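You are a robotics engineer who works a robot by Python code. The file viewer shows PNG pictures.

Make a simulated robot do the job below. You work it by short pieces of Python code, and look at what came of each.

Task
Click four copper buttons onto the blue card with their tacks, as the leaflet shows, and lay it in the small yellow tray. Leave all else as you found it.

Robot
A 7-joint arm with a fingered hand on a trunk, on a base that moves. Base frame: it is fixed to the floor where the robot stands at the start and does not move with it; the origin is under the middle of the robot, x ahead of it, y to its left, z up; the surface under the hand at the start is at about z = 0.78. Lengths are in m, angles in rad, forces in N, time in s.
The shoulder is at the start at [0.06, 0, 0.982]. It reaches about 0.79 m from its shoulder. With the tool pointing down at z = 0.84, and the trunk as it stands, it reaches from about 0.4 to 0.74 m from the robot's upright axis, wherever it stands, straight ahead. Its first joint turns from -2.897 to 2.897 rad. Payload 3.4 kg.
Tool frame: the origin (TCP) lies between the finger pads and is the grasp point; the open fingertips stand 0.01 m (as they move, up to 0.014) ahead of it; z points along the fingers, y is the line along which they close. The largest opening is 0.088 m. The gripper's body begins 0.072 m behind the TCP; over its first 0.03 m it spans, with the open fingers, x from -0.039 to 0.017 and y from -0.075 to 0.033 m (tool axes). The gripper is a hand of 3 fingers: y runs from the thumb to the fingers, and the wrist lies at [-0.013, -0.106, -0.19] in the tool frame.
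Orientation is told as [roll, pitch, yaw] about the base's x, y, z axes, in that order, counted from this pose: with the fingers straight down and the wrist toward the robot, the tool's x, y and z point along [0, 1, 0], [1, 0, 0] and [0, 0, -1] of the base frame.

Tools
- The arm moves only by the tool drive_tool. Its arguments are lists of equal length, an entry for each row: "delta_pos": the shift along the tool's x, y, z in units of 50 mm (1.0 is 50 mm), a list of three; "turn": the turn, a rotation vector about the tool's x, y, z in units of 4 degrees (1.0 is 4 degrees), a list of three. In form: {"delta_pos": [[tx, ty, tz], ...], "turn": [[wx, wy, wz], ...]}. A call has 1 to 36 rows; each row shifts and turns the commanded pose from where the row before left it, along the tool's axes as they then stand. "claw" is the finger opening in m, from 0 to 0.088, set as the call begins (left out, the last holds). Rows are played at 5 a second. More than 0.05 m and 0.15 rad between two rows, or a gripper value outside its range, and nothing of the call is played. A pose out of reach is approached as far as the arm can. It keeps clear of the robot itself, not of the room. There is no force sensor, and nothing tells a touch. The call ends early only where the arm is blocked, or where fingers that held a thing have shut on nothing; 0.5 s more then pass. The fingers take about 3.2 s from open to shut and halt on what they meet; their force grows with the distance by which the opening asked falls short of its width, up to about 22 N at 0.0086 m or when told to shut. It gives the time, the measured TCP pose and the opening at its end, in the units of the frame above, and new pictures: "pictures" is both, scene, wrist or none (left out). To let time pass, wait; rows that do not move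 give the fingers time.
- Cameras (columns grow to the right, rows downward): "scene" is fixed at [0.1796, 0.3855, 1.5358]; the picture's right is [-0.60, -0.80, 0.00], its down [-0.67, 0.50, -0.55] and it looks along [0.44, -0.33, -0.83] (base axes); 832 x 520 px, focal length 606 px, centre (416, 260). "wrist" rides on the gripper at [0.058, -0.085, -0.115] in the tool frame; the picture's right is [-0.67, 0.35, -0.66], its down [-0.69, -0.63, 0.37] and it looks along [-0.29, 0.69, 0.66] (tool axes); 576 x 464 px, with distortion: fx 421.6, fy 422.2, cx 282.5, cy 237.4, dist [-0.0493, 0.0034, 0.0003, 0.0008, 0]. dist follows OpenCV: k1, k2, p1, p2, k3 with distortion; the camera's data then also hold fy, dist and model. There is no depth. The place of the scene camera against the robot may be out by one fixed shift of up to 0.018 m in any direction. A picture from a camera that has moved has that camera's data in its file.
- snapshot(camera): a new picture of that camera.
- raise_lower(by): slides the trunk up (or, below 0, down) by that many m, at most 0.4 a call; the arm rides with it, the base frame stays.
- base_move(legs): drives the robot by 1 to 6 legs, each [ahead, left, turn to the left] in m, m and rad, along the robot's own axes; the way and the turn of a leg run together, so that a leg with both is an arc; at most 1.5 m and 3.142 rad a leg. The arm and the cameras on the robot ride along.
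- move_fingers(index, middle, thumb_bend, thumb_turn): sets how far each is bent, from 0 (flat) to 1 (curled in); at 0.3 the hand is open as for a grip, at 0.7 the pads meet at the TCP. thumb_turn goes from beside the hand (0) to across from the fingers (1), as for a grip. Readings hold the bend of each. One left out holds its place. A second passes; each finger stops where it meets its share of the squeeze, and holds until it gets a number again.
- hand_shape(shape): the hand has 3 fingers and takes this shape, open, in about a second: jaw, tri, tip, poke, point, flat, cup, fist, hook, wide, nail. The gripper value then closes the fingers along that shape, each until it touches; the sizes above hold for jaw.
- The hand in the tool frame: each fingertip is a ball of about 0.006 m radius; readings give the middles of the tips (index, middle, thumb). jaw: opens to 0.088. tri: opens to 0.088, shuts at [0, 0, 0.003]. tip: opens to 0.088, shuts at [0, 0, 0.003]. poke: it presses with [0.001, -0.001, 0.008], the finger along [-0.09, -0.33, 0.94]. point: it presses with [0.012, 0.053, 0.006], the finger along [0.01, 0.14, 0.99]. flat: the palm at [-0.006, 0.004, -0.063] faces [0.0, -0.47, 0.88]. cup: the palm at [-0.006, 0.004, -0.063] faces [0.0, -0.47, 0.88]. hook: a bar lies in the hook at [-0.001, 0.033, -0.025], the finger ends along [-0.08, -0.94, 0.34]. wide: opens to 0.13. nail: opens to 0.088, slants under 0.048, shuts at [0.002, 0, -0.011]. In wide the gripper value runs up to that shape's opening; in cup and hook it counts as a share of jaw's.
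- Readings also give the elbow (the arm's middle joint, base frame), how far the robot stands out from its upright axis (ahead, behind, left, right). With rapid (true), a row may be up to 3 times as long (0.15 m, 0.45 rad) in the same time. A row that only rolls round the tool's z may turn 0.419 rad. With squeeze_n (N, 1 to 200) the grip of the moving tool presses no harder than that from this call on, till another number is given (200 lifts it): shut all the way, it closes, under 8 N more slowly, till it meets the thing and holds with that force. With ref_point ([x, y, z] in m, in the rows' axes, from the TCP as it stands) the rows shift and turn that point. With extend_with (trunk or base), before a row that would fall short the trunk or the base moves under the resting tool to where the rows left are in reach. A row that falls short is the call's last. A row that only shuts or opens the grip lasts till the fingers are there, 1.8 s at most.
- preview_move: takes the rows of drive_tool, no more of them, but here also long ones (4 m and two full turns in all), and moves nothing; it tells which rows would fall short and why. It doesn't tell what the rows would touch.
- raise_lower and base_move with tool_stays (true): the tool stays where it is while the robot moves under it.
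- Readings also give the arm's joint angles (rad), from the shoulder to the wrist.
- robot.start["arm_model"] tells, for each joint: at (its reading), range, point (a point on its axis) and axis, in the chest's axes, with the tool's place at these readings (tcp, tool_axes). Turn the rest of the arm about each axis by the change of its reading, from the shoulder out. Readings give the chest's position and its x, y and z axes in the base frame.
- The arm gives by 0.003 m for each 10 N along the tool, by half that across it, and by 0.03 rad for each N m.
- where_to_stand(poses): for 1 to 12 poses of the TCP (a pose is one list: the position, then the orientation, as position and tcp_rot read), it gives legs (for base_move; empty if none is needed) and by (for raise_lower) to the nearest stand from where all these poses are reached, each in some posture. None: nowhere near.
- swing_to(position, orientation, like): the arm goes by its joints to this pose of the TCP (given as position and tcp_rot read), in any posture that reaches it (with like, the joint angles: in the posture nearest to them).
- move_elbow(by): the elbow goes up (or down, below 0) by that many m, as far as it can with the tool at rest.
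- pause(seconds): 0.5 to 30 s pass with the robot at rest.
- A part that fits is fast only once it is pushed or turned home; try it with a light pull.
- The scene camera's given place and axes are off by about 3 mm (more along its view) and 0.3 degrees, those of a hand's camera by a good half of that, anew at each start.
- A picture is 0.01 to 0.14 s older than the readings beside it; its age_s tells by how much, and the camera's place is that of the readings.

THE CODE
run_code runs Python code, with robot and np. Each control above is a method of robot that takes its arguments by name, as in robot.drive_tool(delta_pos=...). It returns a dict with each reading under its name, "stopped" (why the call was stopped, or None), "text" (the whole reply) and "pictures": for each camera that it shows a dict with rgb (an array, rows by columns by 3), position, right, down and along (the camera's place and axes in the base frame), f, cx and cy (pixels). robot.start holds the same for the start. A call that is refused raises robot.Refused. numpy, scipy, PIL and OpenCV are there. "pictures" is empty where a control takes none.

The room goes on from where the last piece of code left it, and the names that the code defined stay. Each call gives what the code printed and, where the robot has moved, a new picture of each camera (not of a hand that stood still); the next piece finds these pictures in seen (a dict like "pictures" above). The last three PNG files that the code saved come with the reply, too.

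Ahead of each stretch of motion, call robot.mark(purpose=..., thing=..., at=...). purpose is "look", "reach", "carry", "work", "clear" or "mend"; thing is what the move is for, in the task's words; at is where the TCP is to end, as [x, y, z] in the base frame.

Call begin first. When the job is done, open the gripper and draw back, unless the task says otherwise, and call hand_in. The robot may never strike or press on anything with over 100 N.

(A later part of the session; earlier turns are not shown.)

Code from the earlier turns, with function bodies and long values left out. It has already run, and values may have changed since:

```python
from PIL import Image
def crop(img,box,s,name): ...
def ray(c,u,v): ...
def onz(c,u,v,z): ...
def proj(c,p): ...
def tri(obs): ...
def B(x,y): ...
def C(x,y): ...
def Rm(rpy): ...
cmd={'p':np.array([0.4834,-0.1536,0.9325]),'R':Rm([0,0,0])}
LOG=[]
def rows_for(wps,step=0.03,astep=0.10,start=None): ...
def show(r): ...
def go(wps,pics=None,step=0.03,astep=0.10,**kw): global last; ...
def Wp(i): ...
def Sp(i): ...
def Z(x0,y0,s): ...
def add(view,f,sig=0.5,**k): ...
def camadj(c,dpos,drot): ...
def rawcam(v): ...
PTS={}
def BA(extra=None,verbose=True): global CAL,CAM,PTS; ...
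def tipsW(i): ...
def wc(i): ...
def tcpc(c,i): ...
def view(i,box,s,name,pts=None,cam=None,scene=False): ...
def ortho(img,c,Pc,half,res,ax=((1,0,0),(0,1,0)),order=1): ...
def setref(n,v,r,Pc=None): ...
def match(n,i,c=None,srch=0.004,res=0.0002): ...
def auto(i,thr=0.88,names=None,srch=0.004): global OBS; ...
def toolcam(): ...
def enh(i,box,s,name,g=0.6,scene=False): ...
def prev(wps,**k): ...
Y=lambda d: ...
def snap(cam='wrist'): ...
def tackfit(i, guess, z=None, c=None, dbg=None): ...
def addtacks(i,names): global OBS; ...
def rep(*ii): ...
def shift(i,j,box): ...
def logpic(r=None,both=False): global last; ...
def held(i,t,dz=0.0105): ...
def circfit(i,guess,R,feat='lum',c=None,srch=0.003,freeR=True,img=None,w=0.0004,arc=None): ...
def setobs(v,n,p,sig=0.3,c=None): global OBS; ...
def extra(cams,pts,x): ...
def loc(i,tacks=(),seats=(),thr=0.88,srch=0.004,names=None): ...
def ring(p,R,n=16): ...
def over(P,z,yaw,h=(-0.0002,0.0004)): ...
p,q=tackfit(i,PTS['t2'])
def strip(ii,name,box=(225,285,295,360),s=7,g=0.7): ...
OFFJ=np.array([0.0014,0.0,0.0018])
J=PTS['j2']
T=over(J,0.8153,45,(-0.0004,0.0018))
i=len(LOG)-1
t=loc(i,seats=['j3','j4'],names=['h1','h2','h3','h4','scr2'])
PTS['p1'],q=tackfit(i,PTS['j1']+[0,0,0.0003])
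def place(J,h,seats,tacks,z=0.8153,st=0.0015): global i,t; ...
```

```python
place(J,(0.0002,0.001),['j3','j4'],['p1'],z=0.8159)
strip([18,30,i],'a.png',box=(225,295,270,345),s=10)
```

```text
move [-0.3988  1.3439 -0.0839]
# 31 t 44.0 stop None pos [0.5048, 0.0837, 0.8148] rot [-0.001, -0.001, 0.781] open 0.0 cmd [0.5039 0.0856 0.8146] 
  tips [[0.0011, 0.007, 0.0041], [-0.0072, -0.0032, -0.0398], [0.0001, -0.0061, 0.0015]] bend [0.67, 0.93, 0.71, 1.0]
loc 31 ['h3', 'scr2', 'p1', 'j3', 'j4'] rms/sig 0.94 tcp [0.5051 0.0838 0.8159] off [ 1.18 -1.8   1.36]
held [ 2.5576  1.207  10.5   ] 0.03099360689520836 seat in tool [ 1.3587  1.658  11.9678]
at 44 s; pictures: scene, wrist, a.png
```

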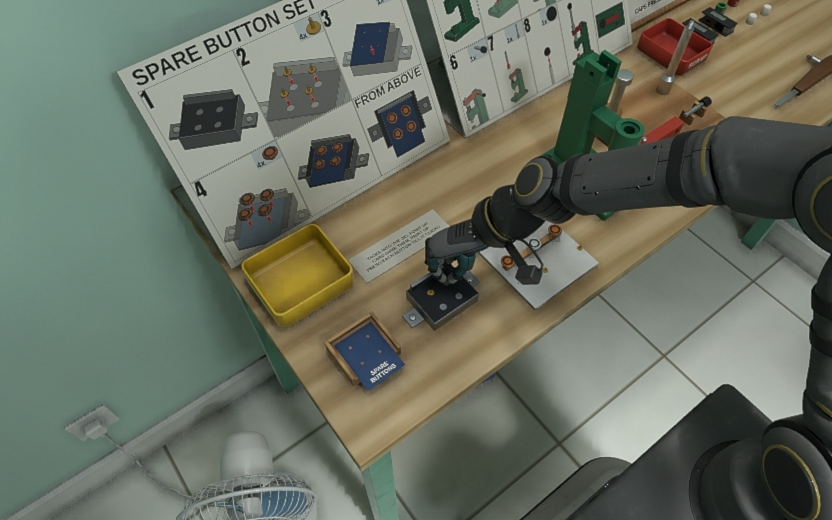

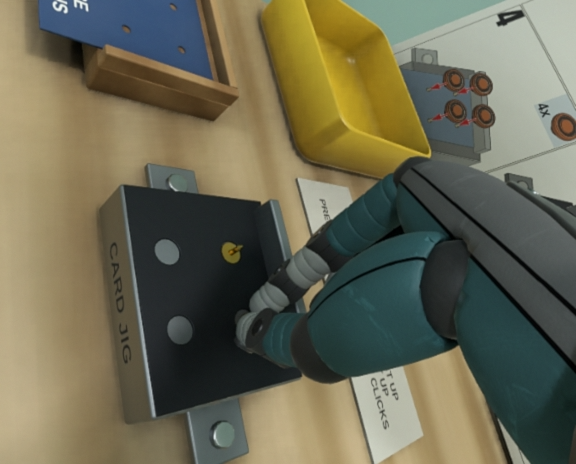

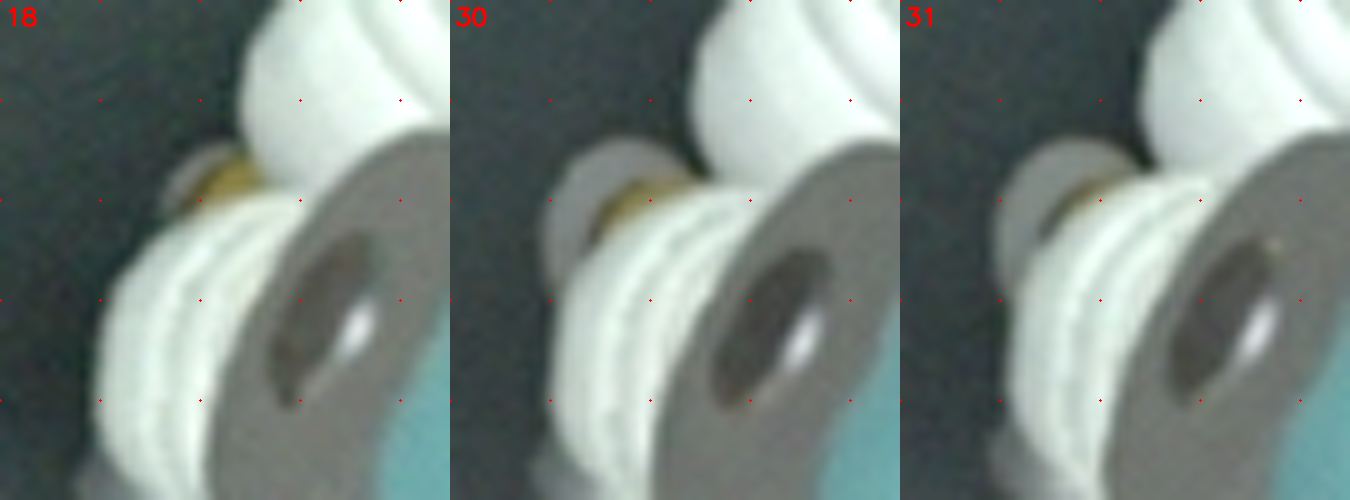

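```python
i=logpic()
t=loc(i,['p1'],seats=['j3','j4'],names=['h1','h2','h3','h4','scr2']);print(held(i,t),'seat in tool',cmd['R'].T@(J-t)*1000)
strip([18,31,i],'a.png',box=(225,295,270,345),s=10)
```

```text
# 32 t 44.0 stop None pos [0.5048, 0.0837, 0.8148] rot [-0.001, -0.001, 0.781] open 0.0 cmd [0.5039 0.0856 0.8146] 
  tips [[0.0011, 0.007, 0.0041], [-0.0072, -0.0032, -0.0398], [0.0001, -0.0061, 0.0015]] bend [0.67, 0.93, 0.71, 1.0]
loc 32 ['h3', 'scr2', 'p1', 'j3', 'j4'] rms/sig 0.87 tcp [0.505  0.0839 0.8158] off [ 1.08 -1.61  1.27]
(array([0.0025, 0.0009, 0.0105]), np.float64(0.024325702339410782)) seat in tool [ 1.1493  1.6023 11.8817]
at 44 s; pictures: a.png
```

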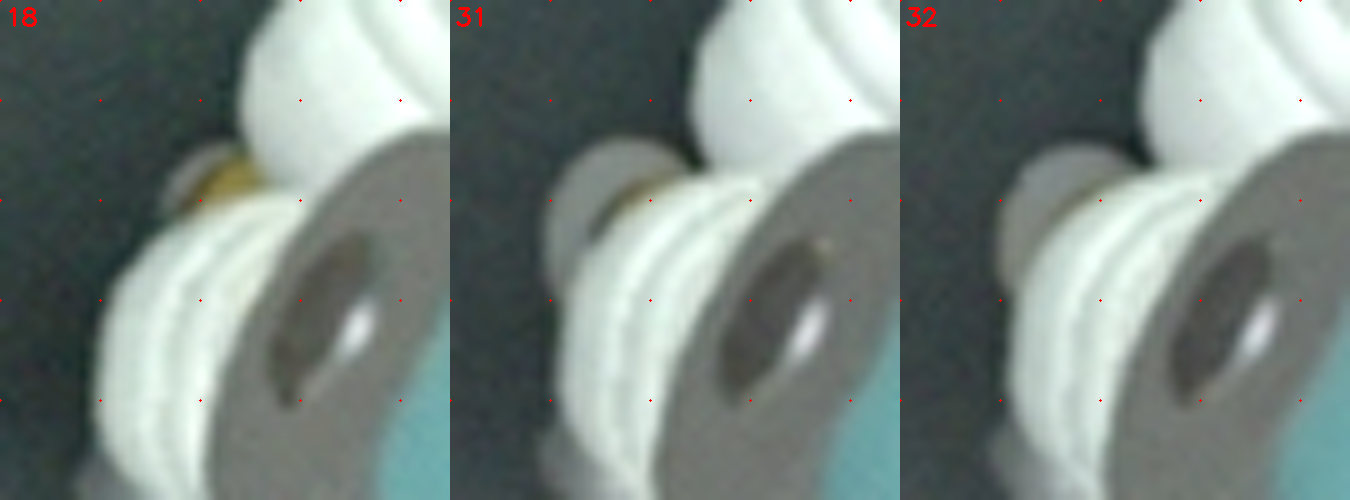

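```python
def nudge(d,J,seats,tacks,n=2):
    global i,t
    q=cmd['p']+np.array(d)/1000
    go([(q,)]*n,pics='wrist');i=len(LOG)-1
    t=loc(i,tacks,seats=seats,names=['h1','h2','h3','h4','scr2']);hh,q=held(i,t)
    print('held',hh*1000,q,'seat in tool',cmd['R'].T@(J-t)*1000)
nudge([-0.5,0.7,0],J,['j3','j4'],['p1'])
strip([18,32,i],'a.png',box=(225,295,270,345),s=10)
```

```text
# 33 t 44.7 stop None pos [0.5033, 0.0853, 0.8141] rot [-0.001, -0.001, 0.781] open 0.0 cmd [0.5034 0.0863 0.8146] 
  tips [[0.0011, 0.007, 0.0041], [-0.0072, -0.0032, -0.0398], [-0.0006, -0.0056, 0.0021]] bend [0.67, 0.93, 0.7, 1.0]
loc 33 ['h2', 'h3', 'scr2', 'p1', 'j3', 'j4'] rms/sig 0.98 tcp [0.5039 0.0852 0.8155] off [ 0.45 -1.09  0.9 ]
held [ 0.5258  1.1642 10.5   ] 0.017369680106639862 seat in tool [-0.5117  1.5395 11.5157]
at 45 s; pictures: scene, wrist, a.png
```

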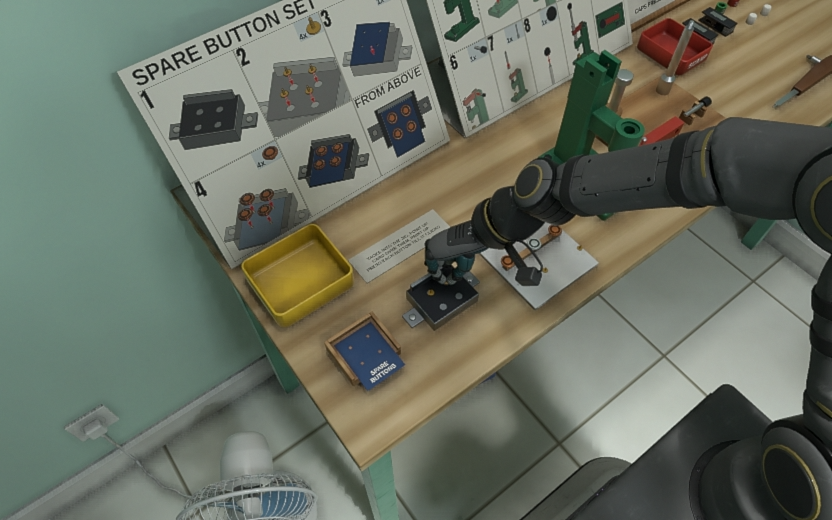

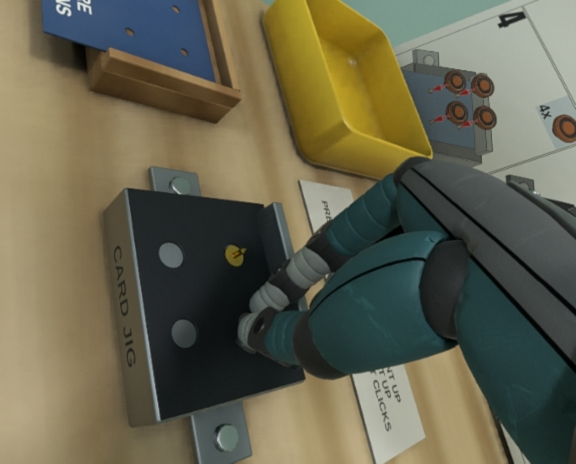

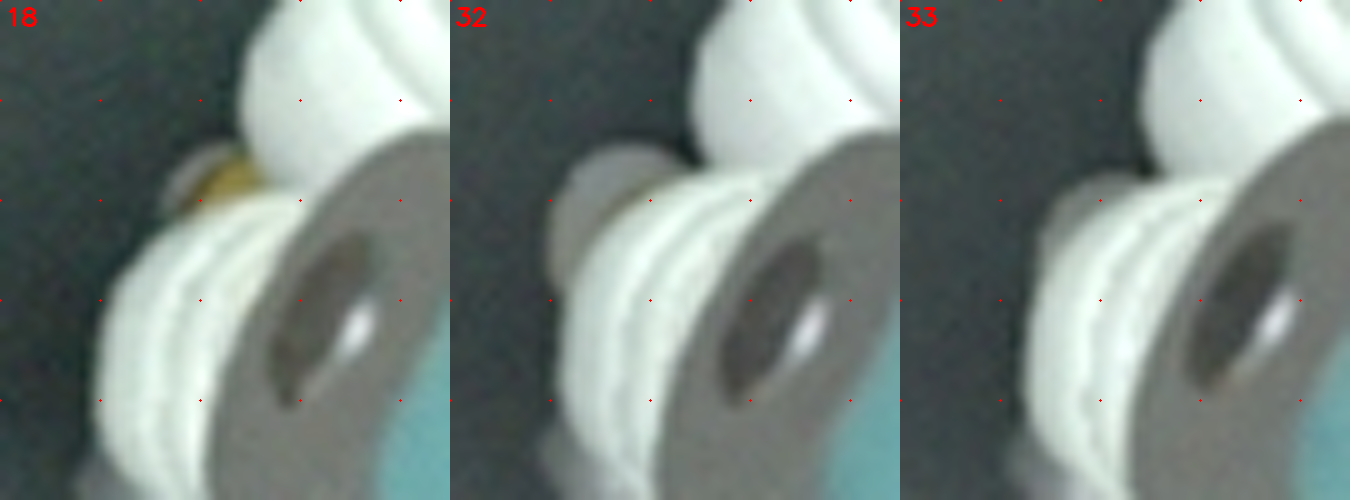

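```python
def savg(n=6):
    return np.mean([robot.snapshot(camera='scene')['pictures']['scene']['rgb'].astype(float) for _ in range(n)],0)
def enhimg(img,box,s,name,g=0.6):
    img=np.asarray(img,float)[box[1]:box[3],box[0]:box[2]]
    img=255*np.clip(img/np.percentile(img,99),0,1)**g
    Image.fromarray(img.astype(np.uint8)).resize((img.shape[1]*s,img.shape[0]*s),Image.BICUBIC).save(name)
enhimg(seen['scene']['rgb'],(425,262,470,307),20,'c.png')
enhimg(seen['wrist']['rgb'],(220,295,280,360),15,'a.png')
```

```text
at 45 s; pictures: c.png, a.png
```

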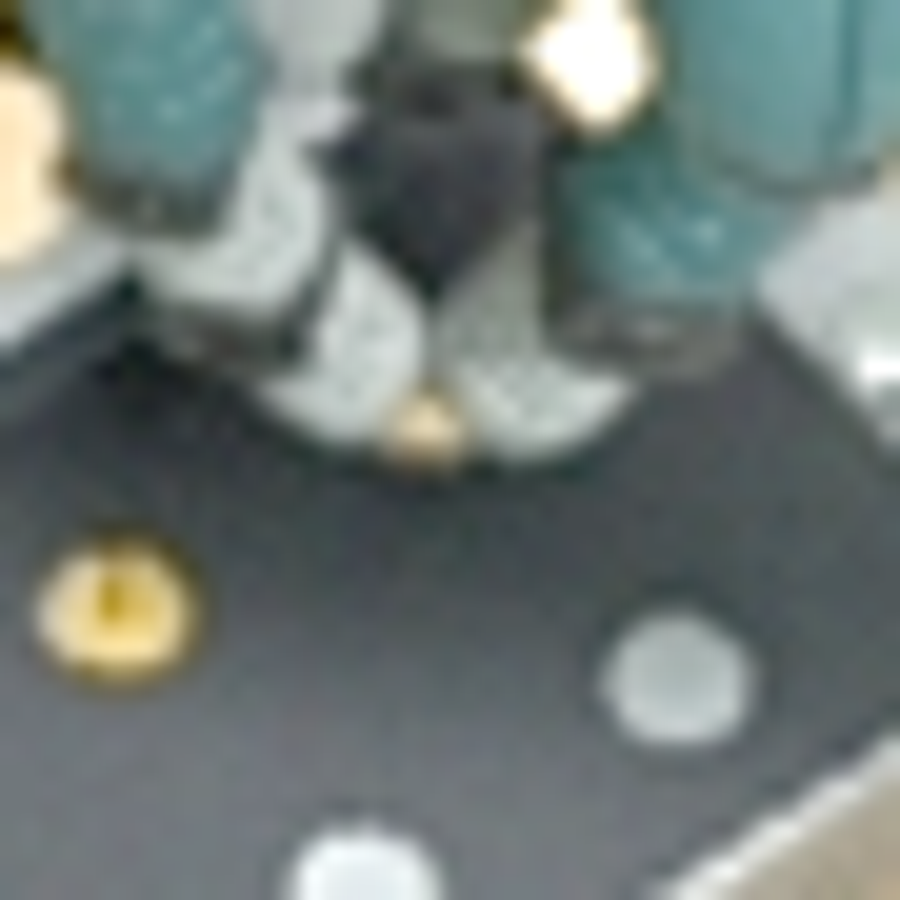

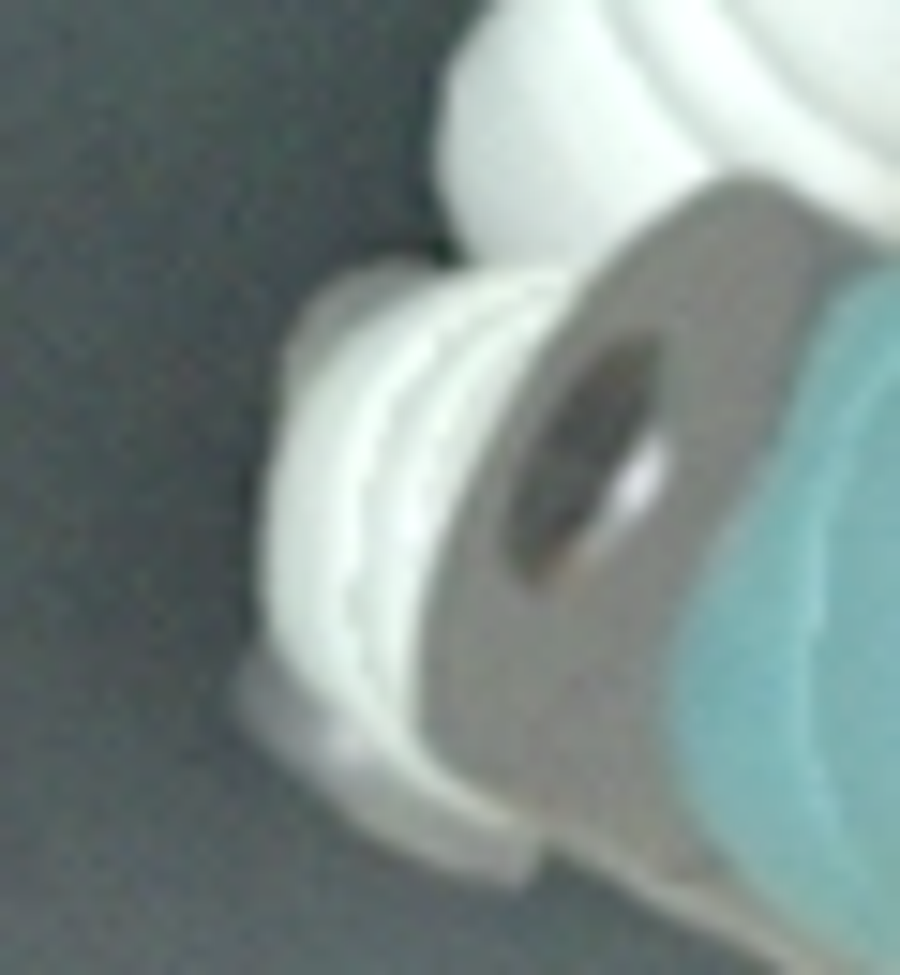

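```python
robot.mark(purpose='clear',thing='second tack',at=[0.504,0.085,0.835])
def release(J,seats,tacks):
    global i,t,p
    go([(cmd['p'],)],claw=0.010,pics='both');i=len(LOG)-1
    t=loc(i,tacks,seats=seats,names=['h1','h2','h3','h4','scr2']);p,q=tackfit(i,J+[0,0,-0.0003]);print(q,'head-seat',(p-J)*1000)
    enh(i,(220,295,280,350),16,'a.png')
    view(i,(220,295,280,350),16,'b.png',ring(J+[0,0,0.0005],0.005)+[J+[0,0,0.0003],J+[0,0,0.0083]])
release(J,['j3','j4'],['p1'])
enh(i,(425,262,470,307),18,'c.png',scene=True)
```

```text
# 34 t 45.3 stop None pos [0.5034, 0.0853, 0.8139] rot [-0.001, -0.001, 0.781] open 0.0091 cmd [0.5034 0.0863 0.8146] 
  tips [[0.0009, 0.0105, 0.004], [-0.0072, -0.0032, -0.0398], [0.0002, -0.0113, 0.0023]] bend [0.64, 0.93, 0.66, 1.0]
loc 34 ['h2', 'h3', 'scr2', 'p1', 'j3', 'j4'] rms/sig 0.87 tcp [0.504  0.0852 0.8153] off [ 0.57 -1.1   0.71]
0.1261284351348877 head-seat [ 2.3498 -0.0991 -0.3   ]
at 45 s; pictures: scene, wrist, a.png, b.png, c.png
```

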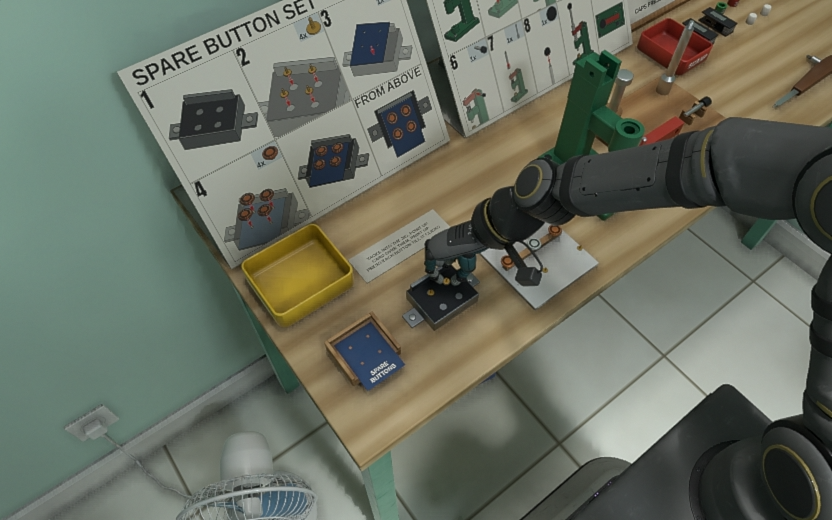

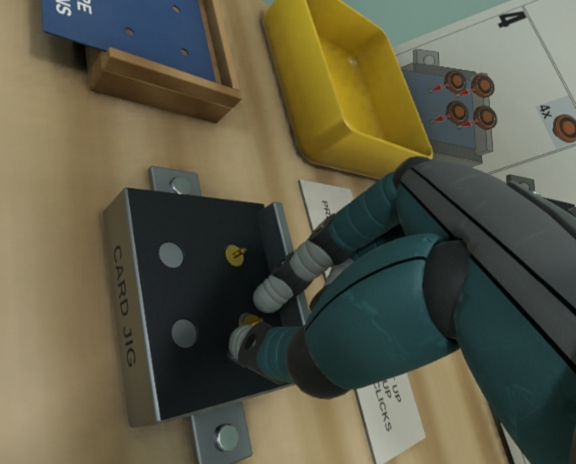

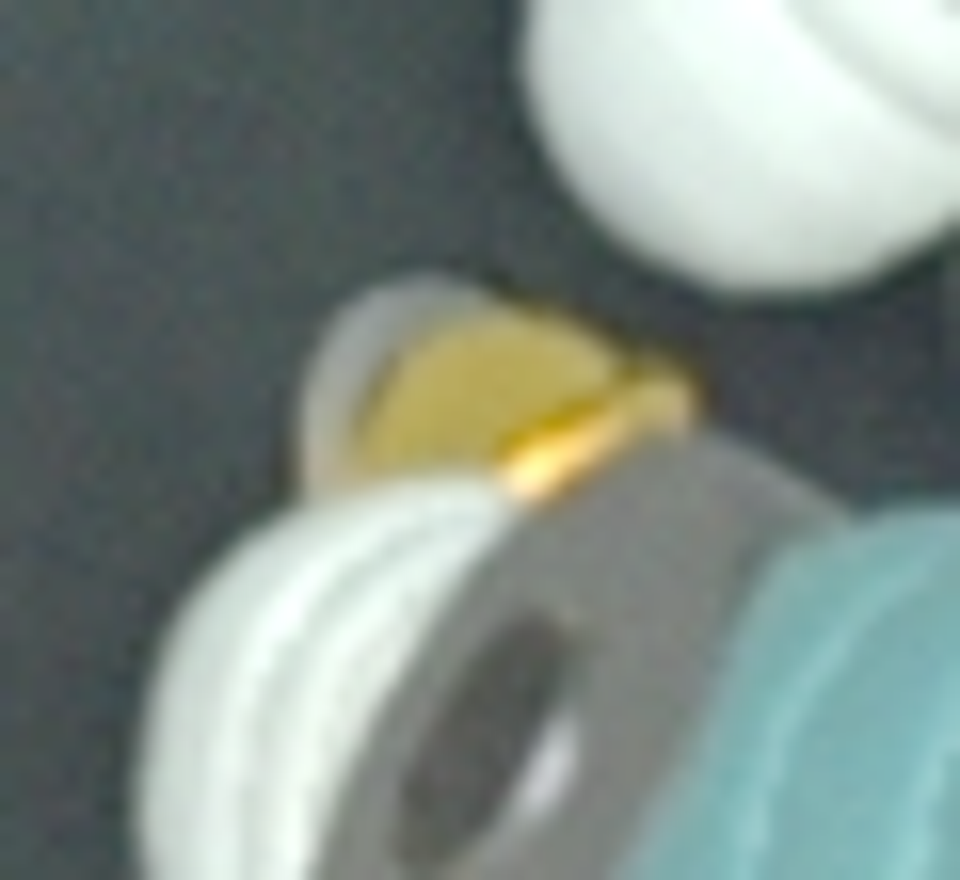

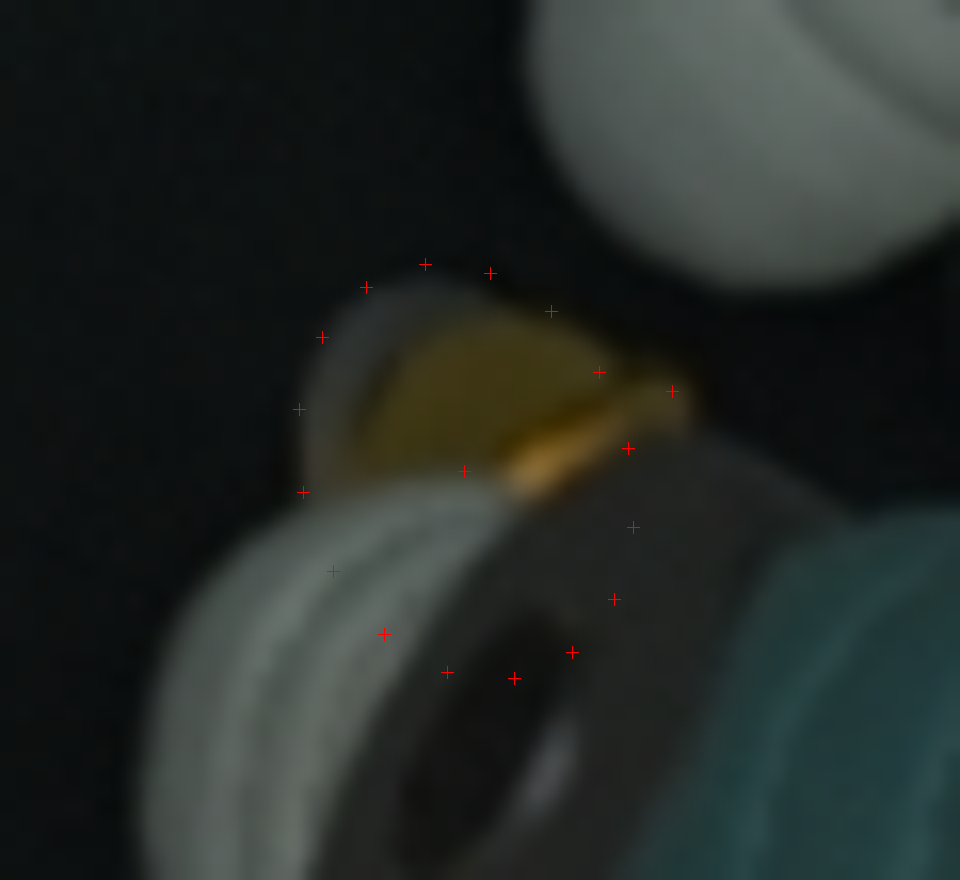

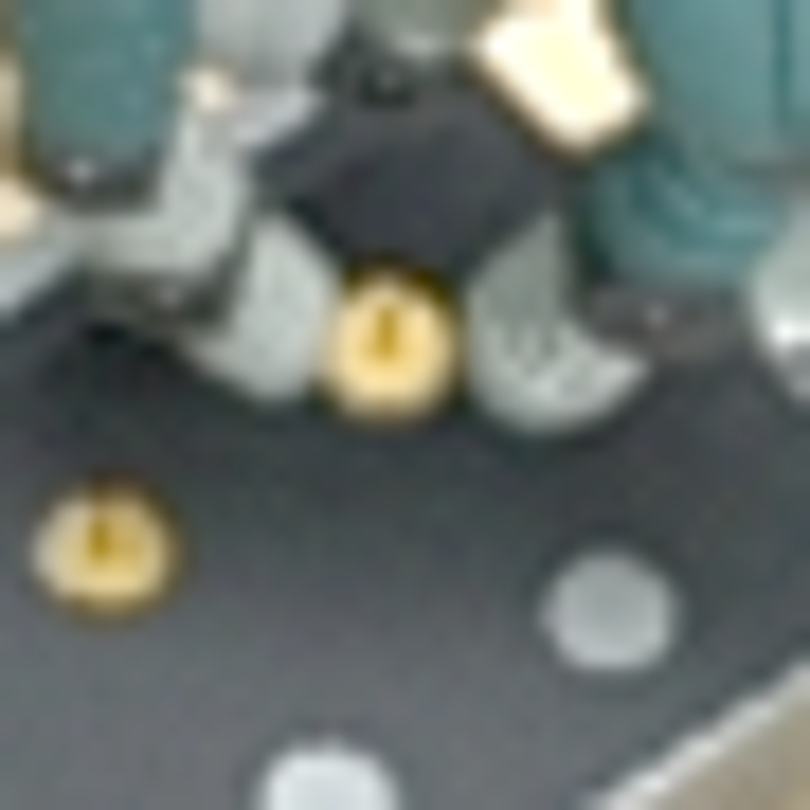

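```python
robot.mark(purpose='mend',thing='second tack',at=[0.5035,0.086,0.8165])
r=go([(cmd['p']+[0,0,0.0002],)],claw=0.002,pics='wrist')
i0=len(LOG)-1
r=robot.move_fingers(thumb_bend=0.713)
i1=logpic(r)
nudge([-0.3,0.3,1.5],J,['j3','j4'],['p1'])
strip([i0,i1,i],'a.png',box=(225,295,270,345),s=10)
```

```text
# 35 t 46.8 stop None pos [0.5034, 0.0853, 0.814] rot [-0.001, -0.001, 0.781] open 0.0044 cmd [0.5034 0.0863 0.8148] 
  tips [[0.0012, 0.0061, 0.003], [-0.0079, -0.0033, -0.0395], [0.0003, -0.0079, 0.0024]] bend [0.69, 0.93, 0.67, 1.0]
# 36 t 47.9 stop None pos [0.5034, 0.0853, 0.8139] rot [-0.001, -0.001, 0.781] open 0.0 cmd [0.5034 0.0863 0.8148] 
  tips [[0.001, 0.0077, 0.0028], [-0.0079, -0.0033, -0.0395], [0.0003, -0.0079, 0.0024]] bend [0.69, 0.93, 0.67, 1.0]
# 37 t 48.4 stop None pos [0.5029, 0.0861, 0.815] rot [-0.001, -0.001, 0.781] open 0.0 cmd [0.5031 0.0866 0.8163] 
  tips [[0.001, 0.0077, 0.0028], [-0.0079, -0.0033, -0.0395], [0.0003, -0.0079, 0.0024]] bend [0.69, 0.93, 0.67, 1.0]
loc 37 ['h3', 'scr2', 'p1', 'j3', 'j4'] rms/sig 0.84 tcp [0.5041 0.0855 0.817 ] off [ 0.96 -1.02  0.78]
held [ 0.0341 -1.5299 10.5   ] 0.07245862483978271 seat in tool [-0.6293  1.1216 13.0931]
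at 48 s; pictures: scene, wrist, a.png
```

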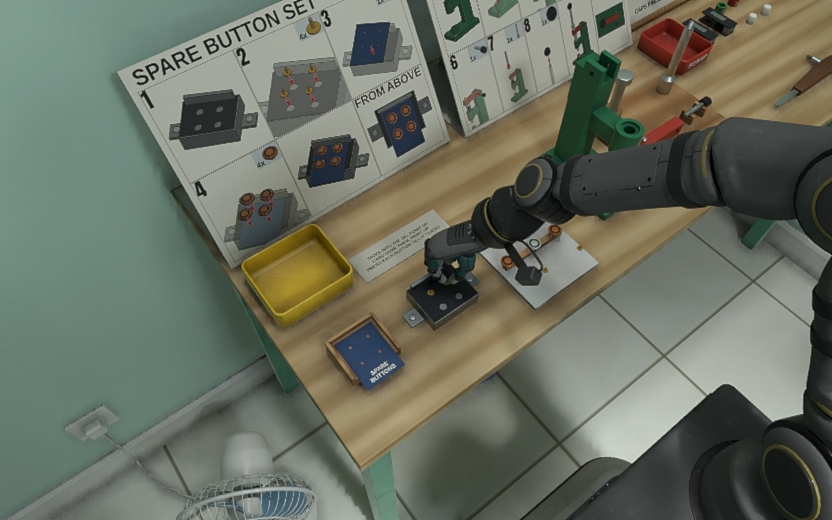

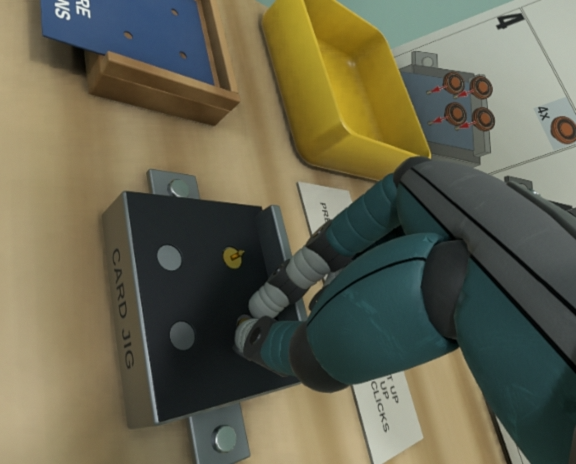

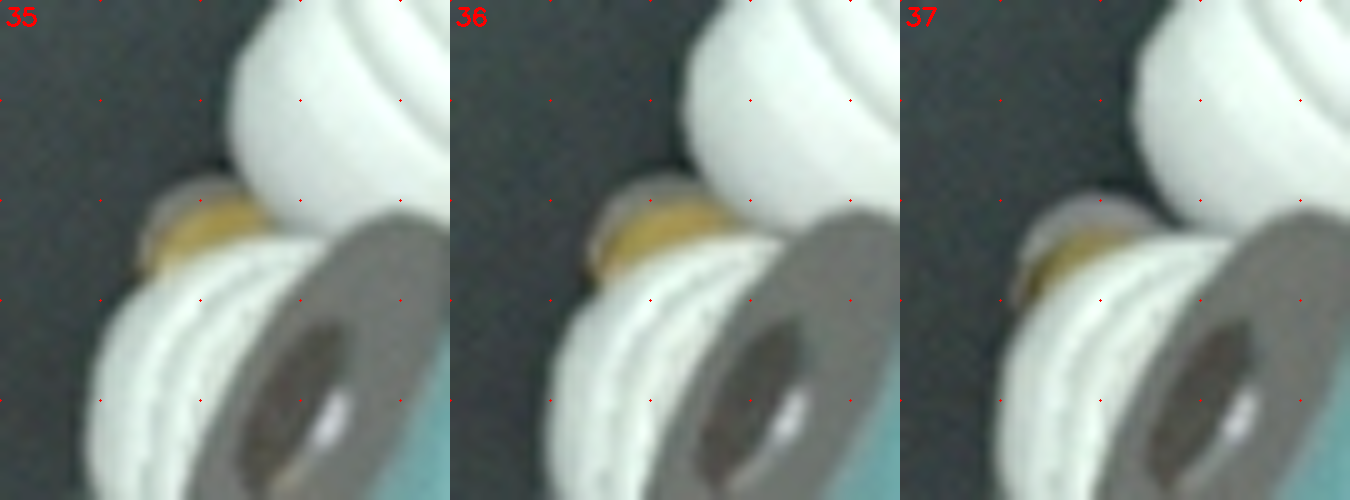

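```python
release(J,['j3','j4'],['p1'])
enh(i,(425,262,470,307),18,'c.png',scene=True)
```

```text
# 38 t 49.1 stop None pos [0.5029, 0.0861, 0.8149] rot [-0.001, -0.001, 0.781] open 0.0113 cmd [0.5031 0.0866 0.8163] 
  tips [[-0.0007, 0.0102, 0.0028], [-0.0079, -0.0033, -0.0395], [0.0003, -0.0121, 0.0022]] bend [0.65, 0.93, 0.64, 1.0]
loc 38 ['h3', 'scr2', 'p1', 'j3', 'j4'] rms/sig 0.89 tcp [0.5041 0.0855 0.817 ] off [ 1.   -1.04  0.7 ]
0.16822338104248047 head-seat [ 0.1408 -1.012  -0.3   ]
at 49 s; pictures: scene, wrist, a.png, b.png, c.png
```

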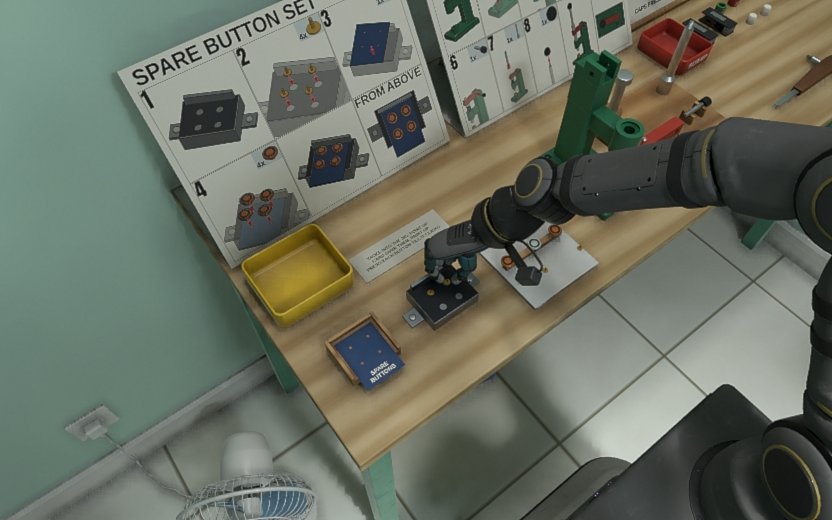

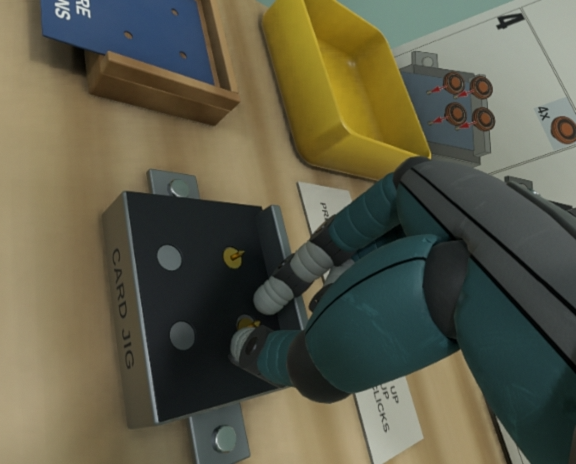

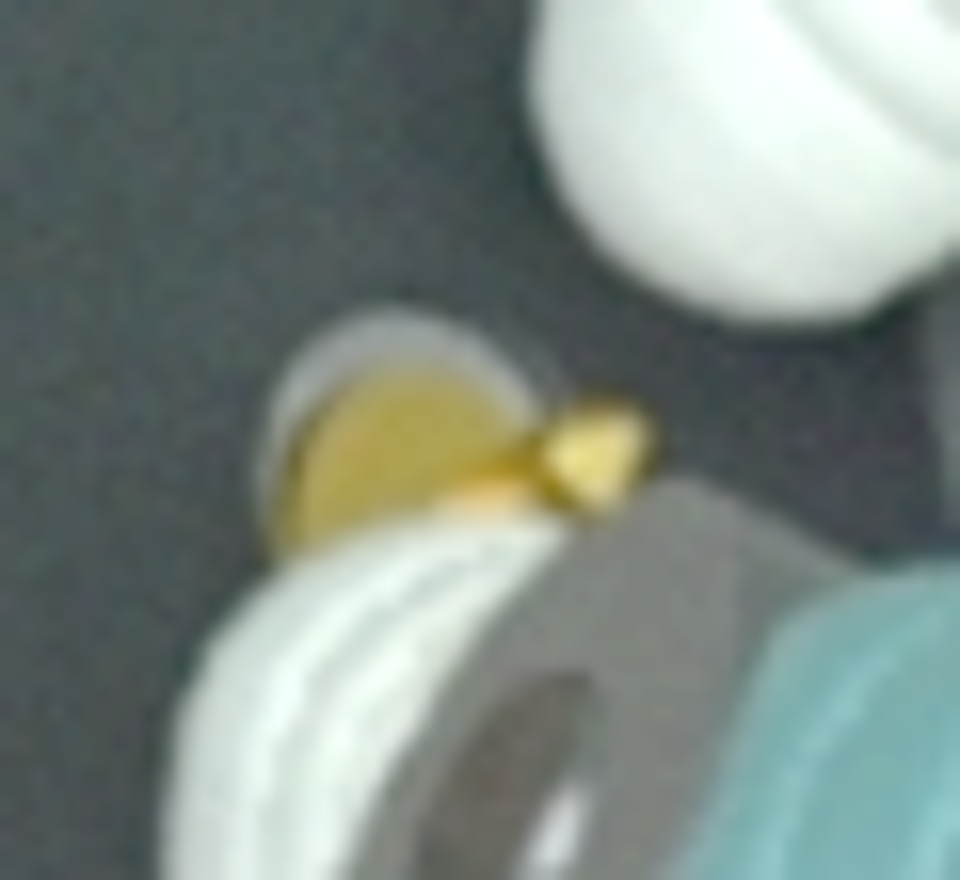

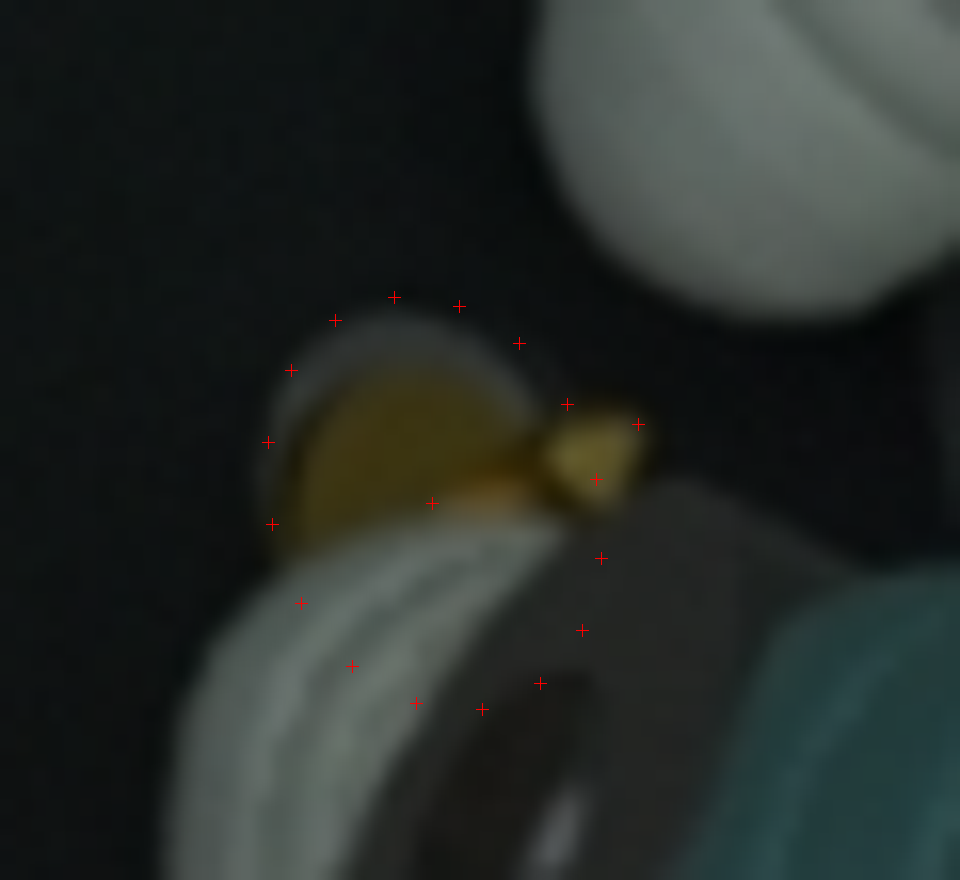

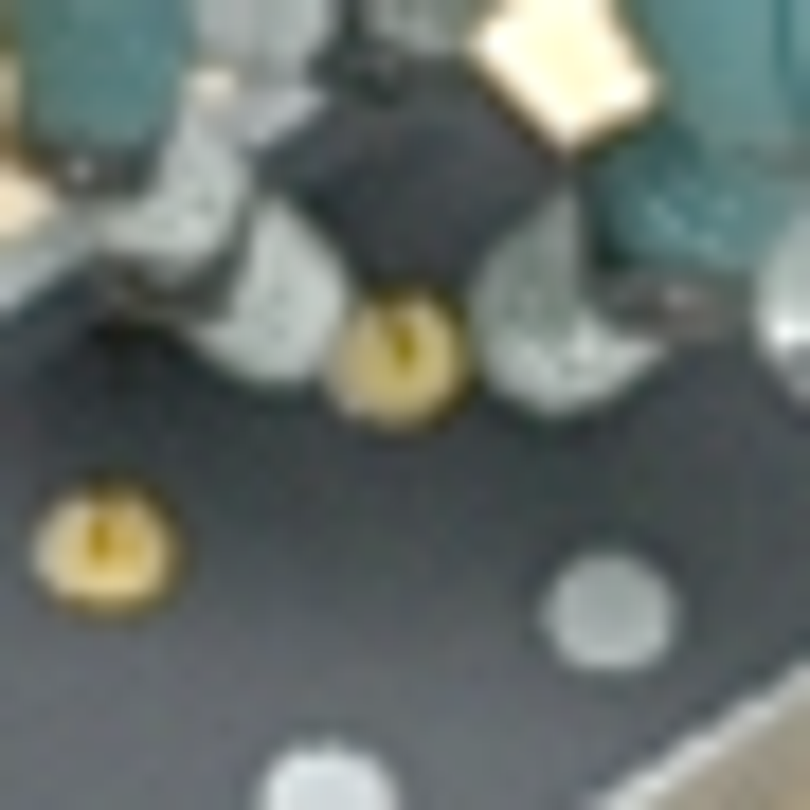

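```python
def wavg(n=6):
    return np.mean([robot.snapshot(camera='wrist')['pictures']['wrist']['rgb'].astype(float) for _ in range(n)],0)
im=wavg()
enhimg(im,(150,235,260,280),12,'a.png',0.5)
enhimg(im,(160,305,270,355),12,'b.png',0.5)
view(38,(212,238,257,278),22,'c.png',ring(PTS['j1'],0.00475)+[PTS['j1']+[0,0,0.0003],PTS['j1']+[0,0,0.0083]])
```

```text
at 49 s; pictures: a.png, b.png, c.png
```

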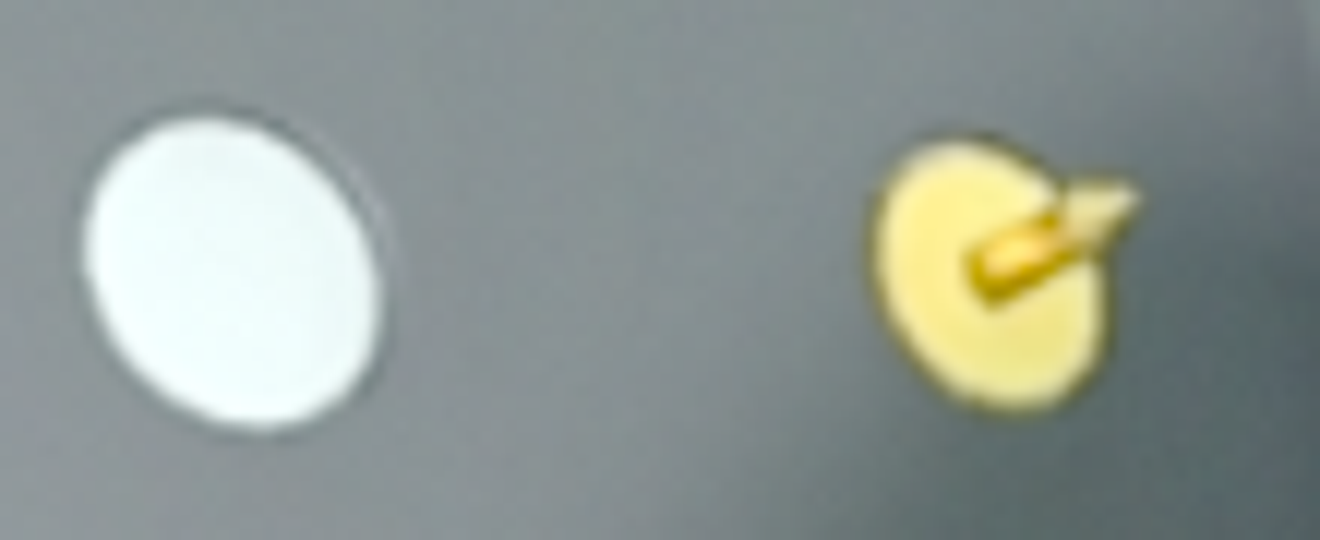

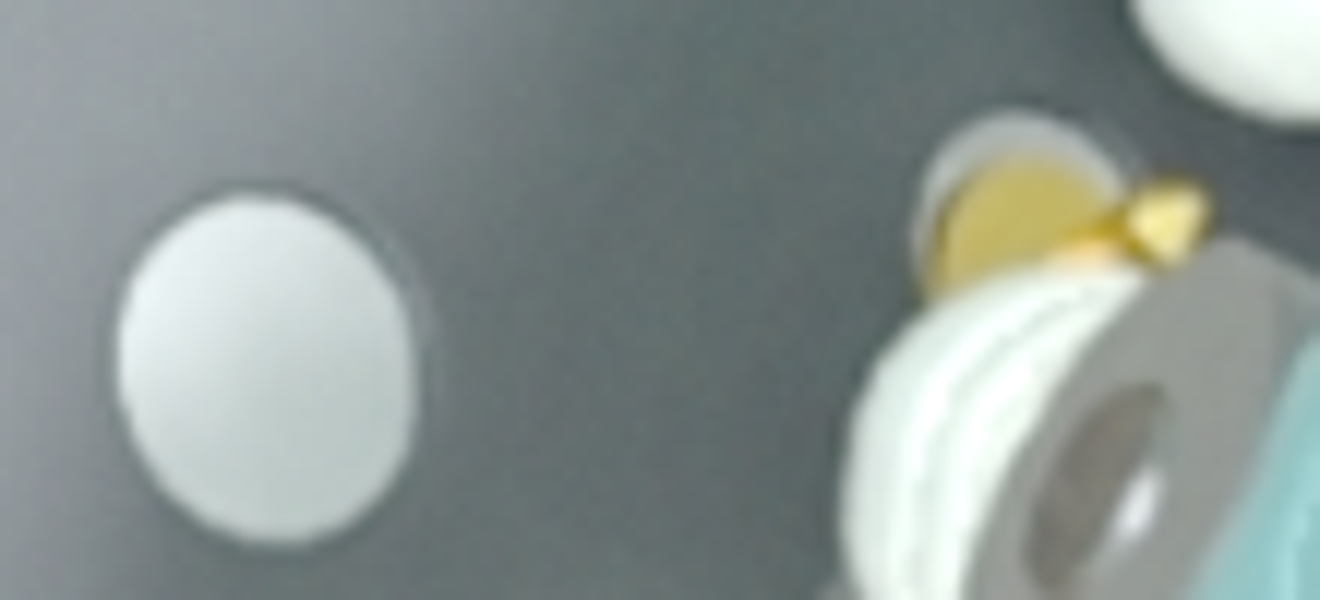

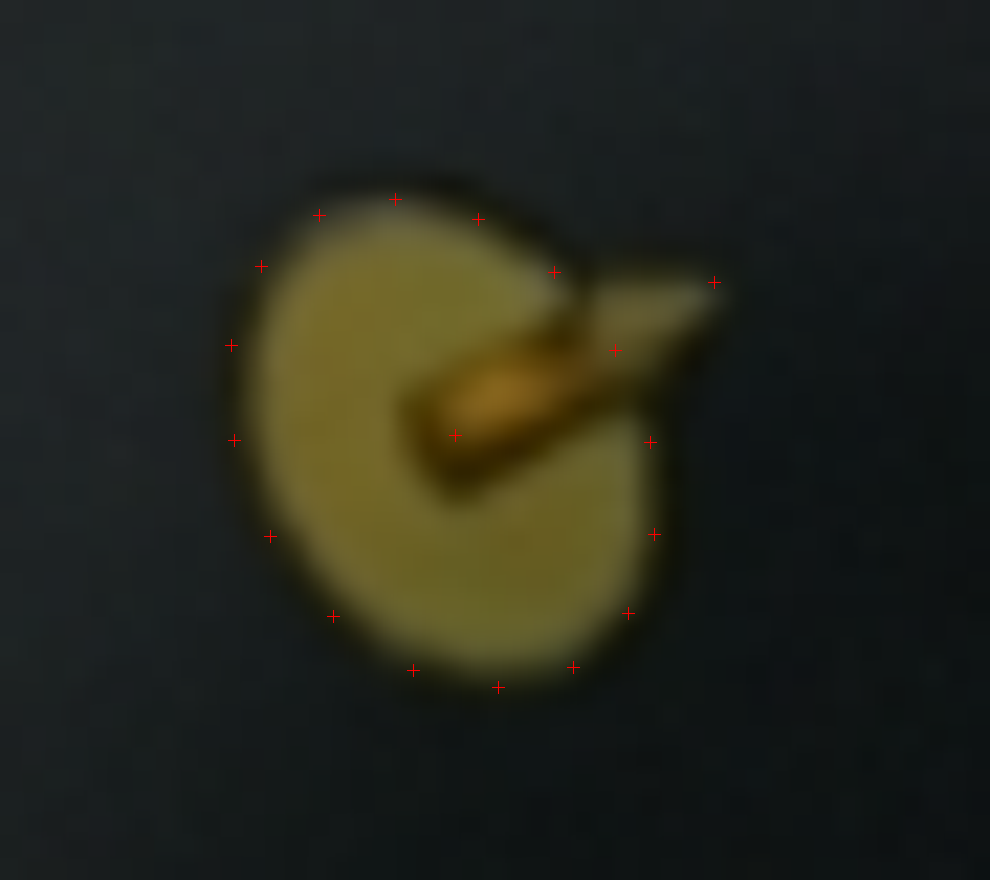

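```python
p1,Rr,q=circfit(38,PTS['j1']+[0,0,0.0003],0.0045,'R');print((p1-PTS['j1'])*1000,Rr);PTS['p1']=p1
_tackfit=tackfit
def tackfit(i,guess,z=None,c=None):
    if any(np.linalg.norm(np.array(guess)-PTS.get(n,np.zeros(3)))<1e-9 for n in('p1','p2','p3','p4')):
        p,Rr,q=circfit(i,guess,0.0045,'R',c=c,freeR=False); return p,(1 if q>0.08 else 0)
    return _tackfit(i,guess,z,c)
T=np.array([J[0]+0.0001,J[1]+0.0021,0.8163]);d=T-t
r=go([(cmd['p']+d,Y(88))],astep=0.11,pics='both');i=len(LOG)-1
t=loc(i,[],seats=['j3','j4'],names=['h1','h2','h3','h4','scr2']);print('seat in tool',cmd['R'].T@(J-t)*1000)
enh(i,(220,285,290,365),12,'a.png')
view(i,(220,285,290,365),12,'b.png',ring(J+[0,0,0.0005],0.005)+[J+[0,0,0.0003],J+[0,0,0.0083]])
view(i,(0,0,576,464),2,'c.png',list(PTS.values()))
```

```text
[-0.0448 -0.0685  0.3   ] 0.004447560710465806
# 39 t 51.1 stop None pos [0.5056, 0.0886, 0.8149] rot [-0.001, 0.005, 1.532] open 0.0118 cmd [0.5044 0.089  0.8156] 
  tips [[0.0007, 0.0109, 0.0025], [-0.0079, -0.0033, -0.0395], [0.0003, -0.0121, 0.0022]] bend [0.65, 0.93, 0.64, 1.0]
loc 39 ['h1', 'j3', 'j4'] rms/sig 0.99 tcp [0.5058 0.0891 0.8158] off [1.34 0.04 0.25]
seat in tool [ 0.3298 -3.1928 11.9005]
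at 51 s; pictures: scene, wrist, a.png, b.png, c.png
```

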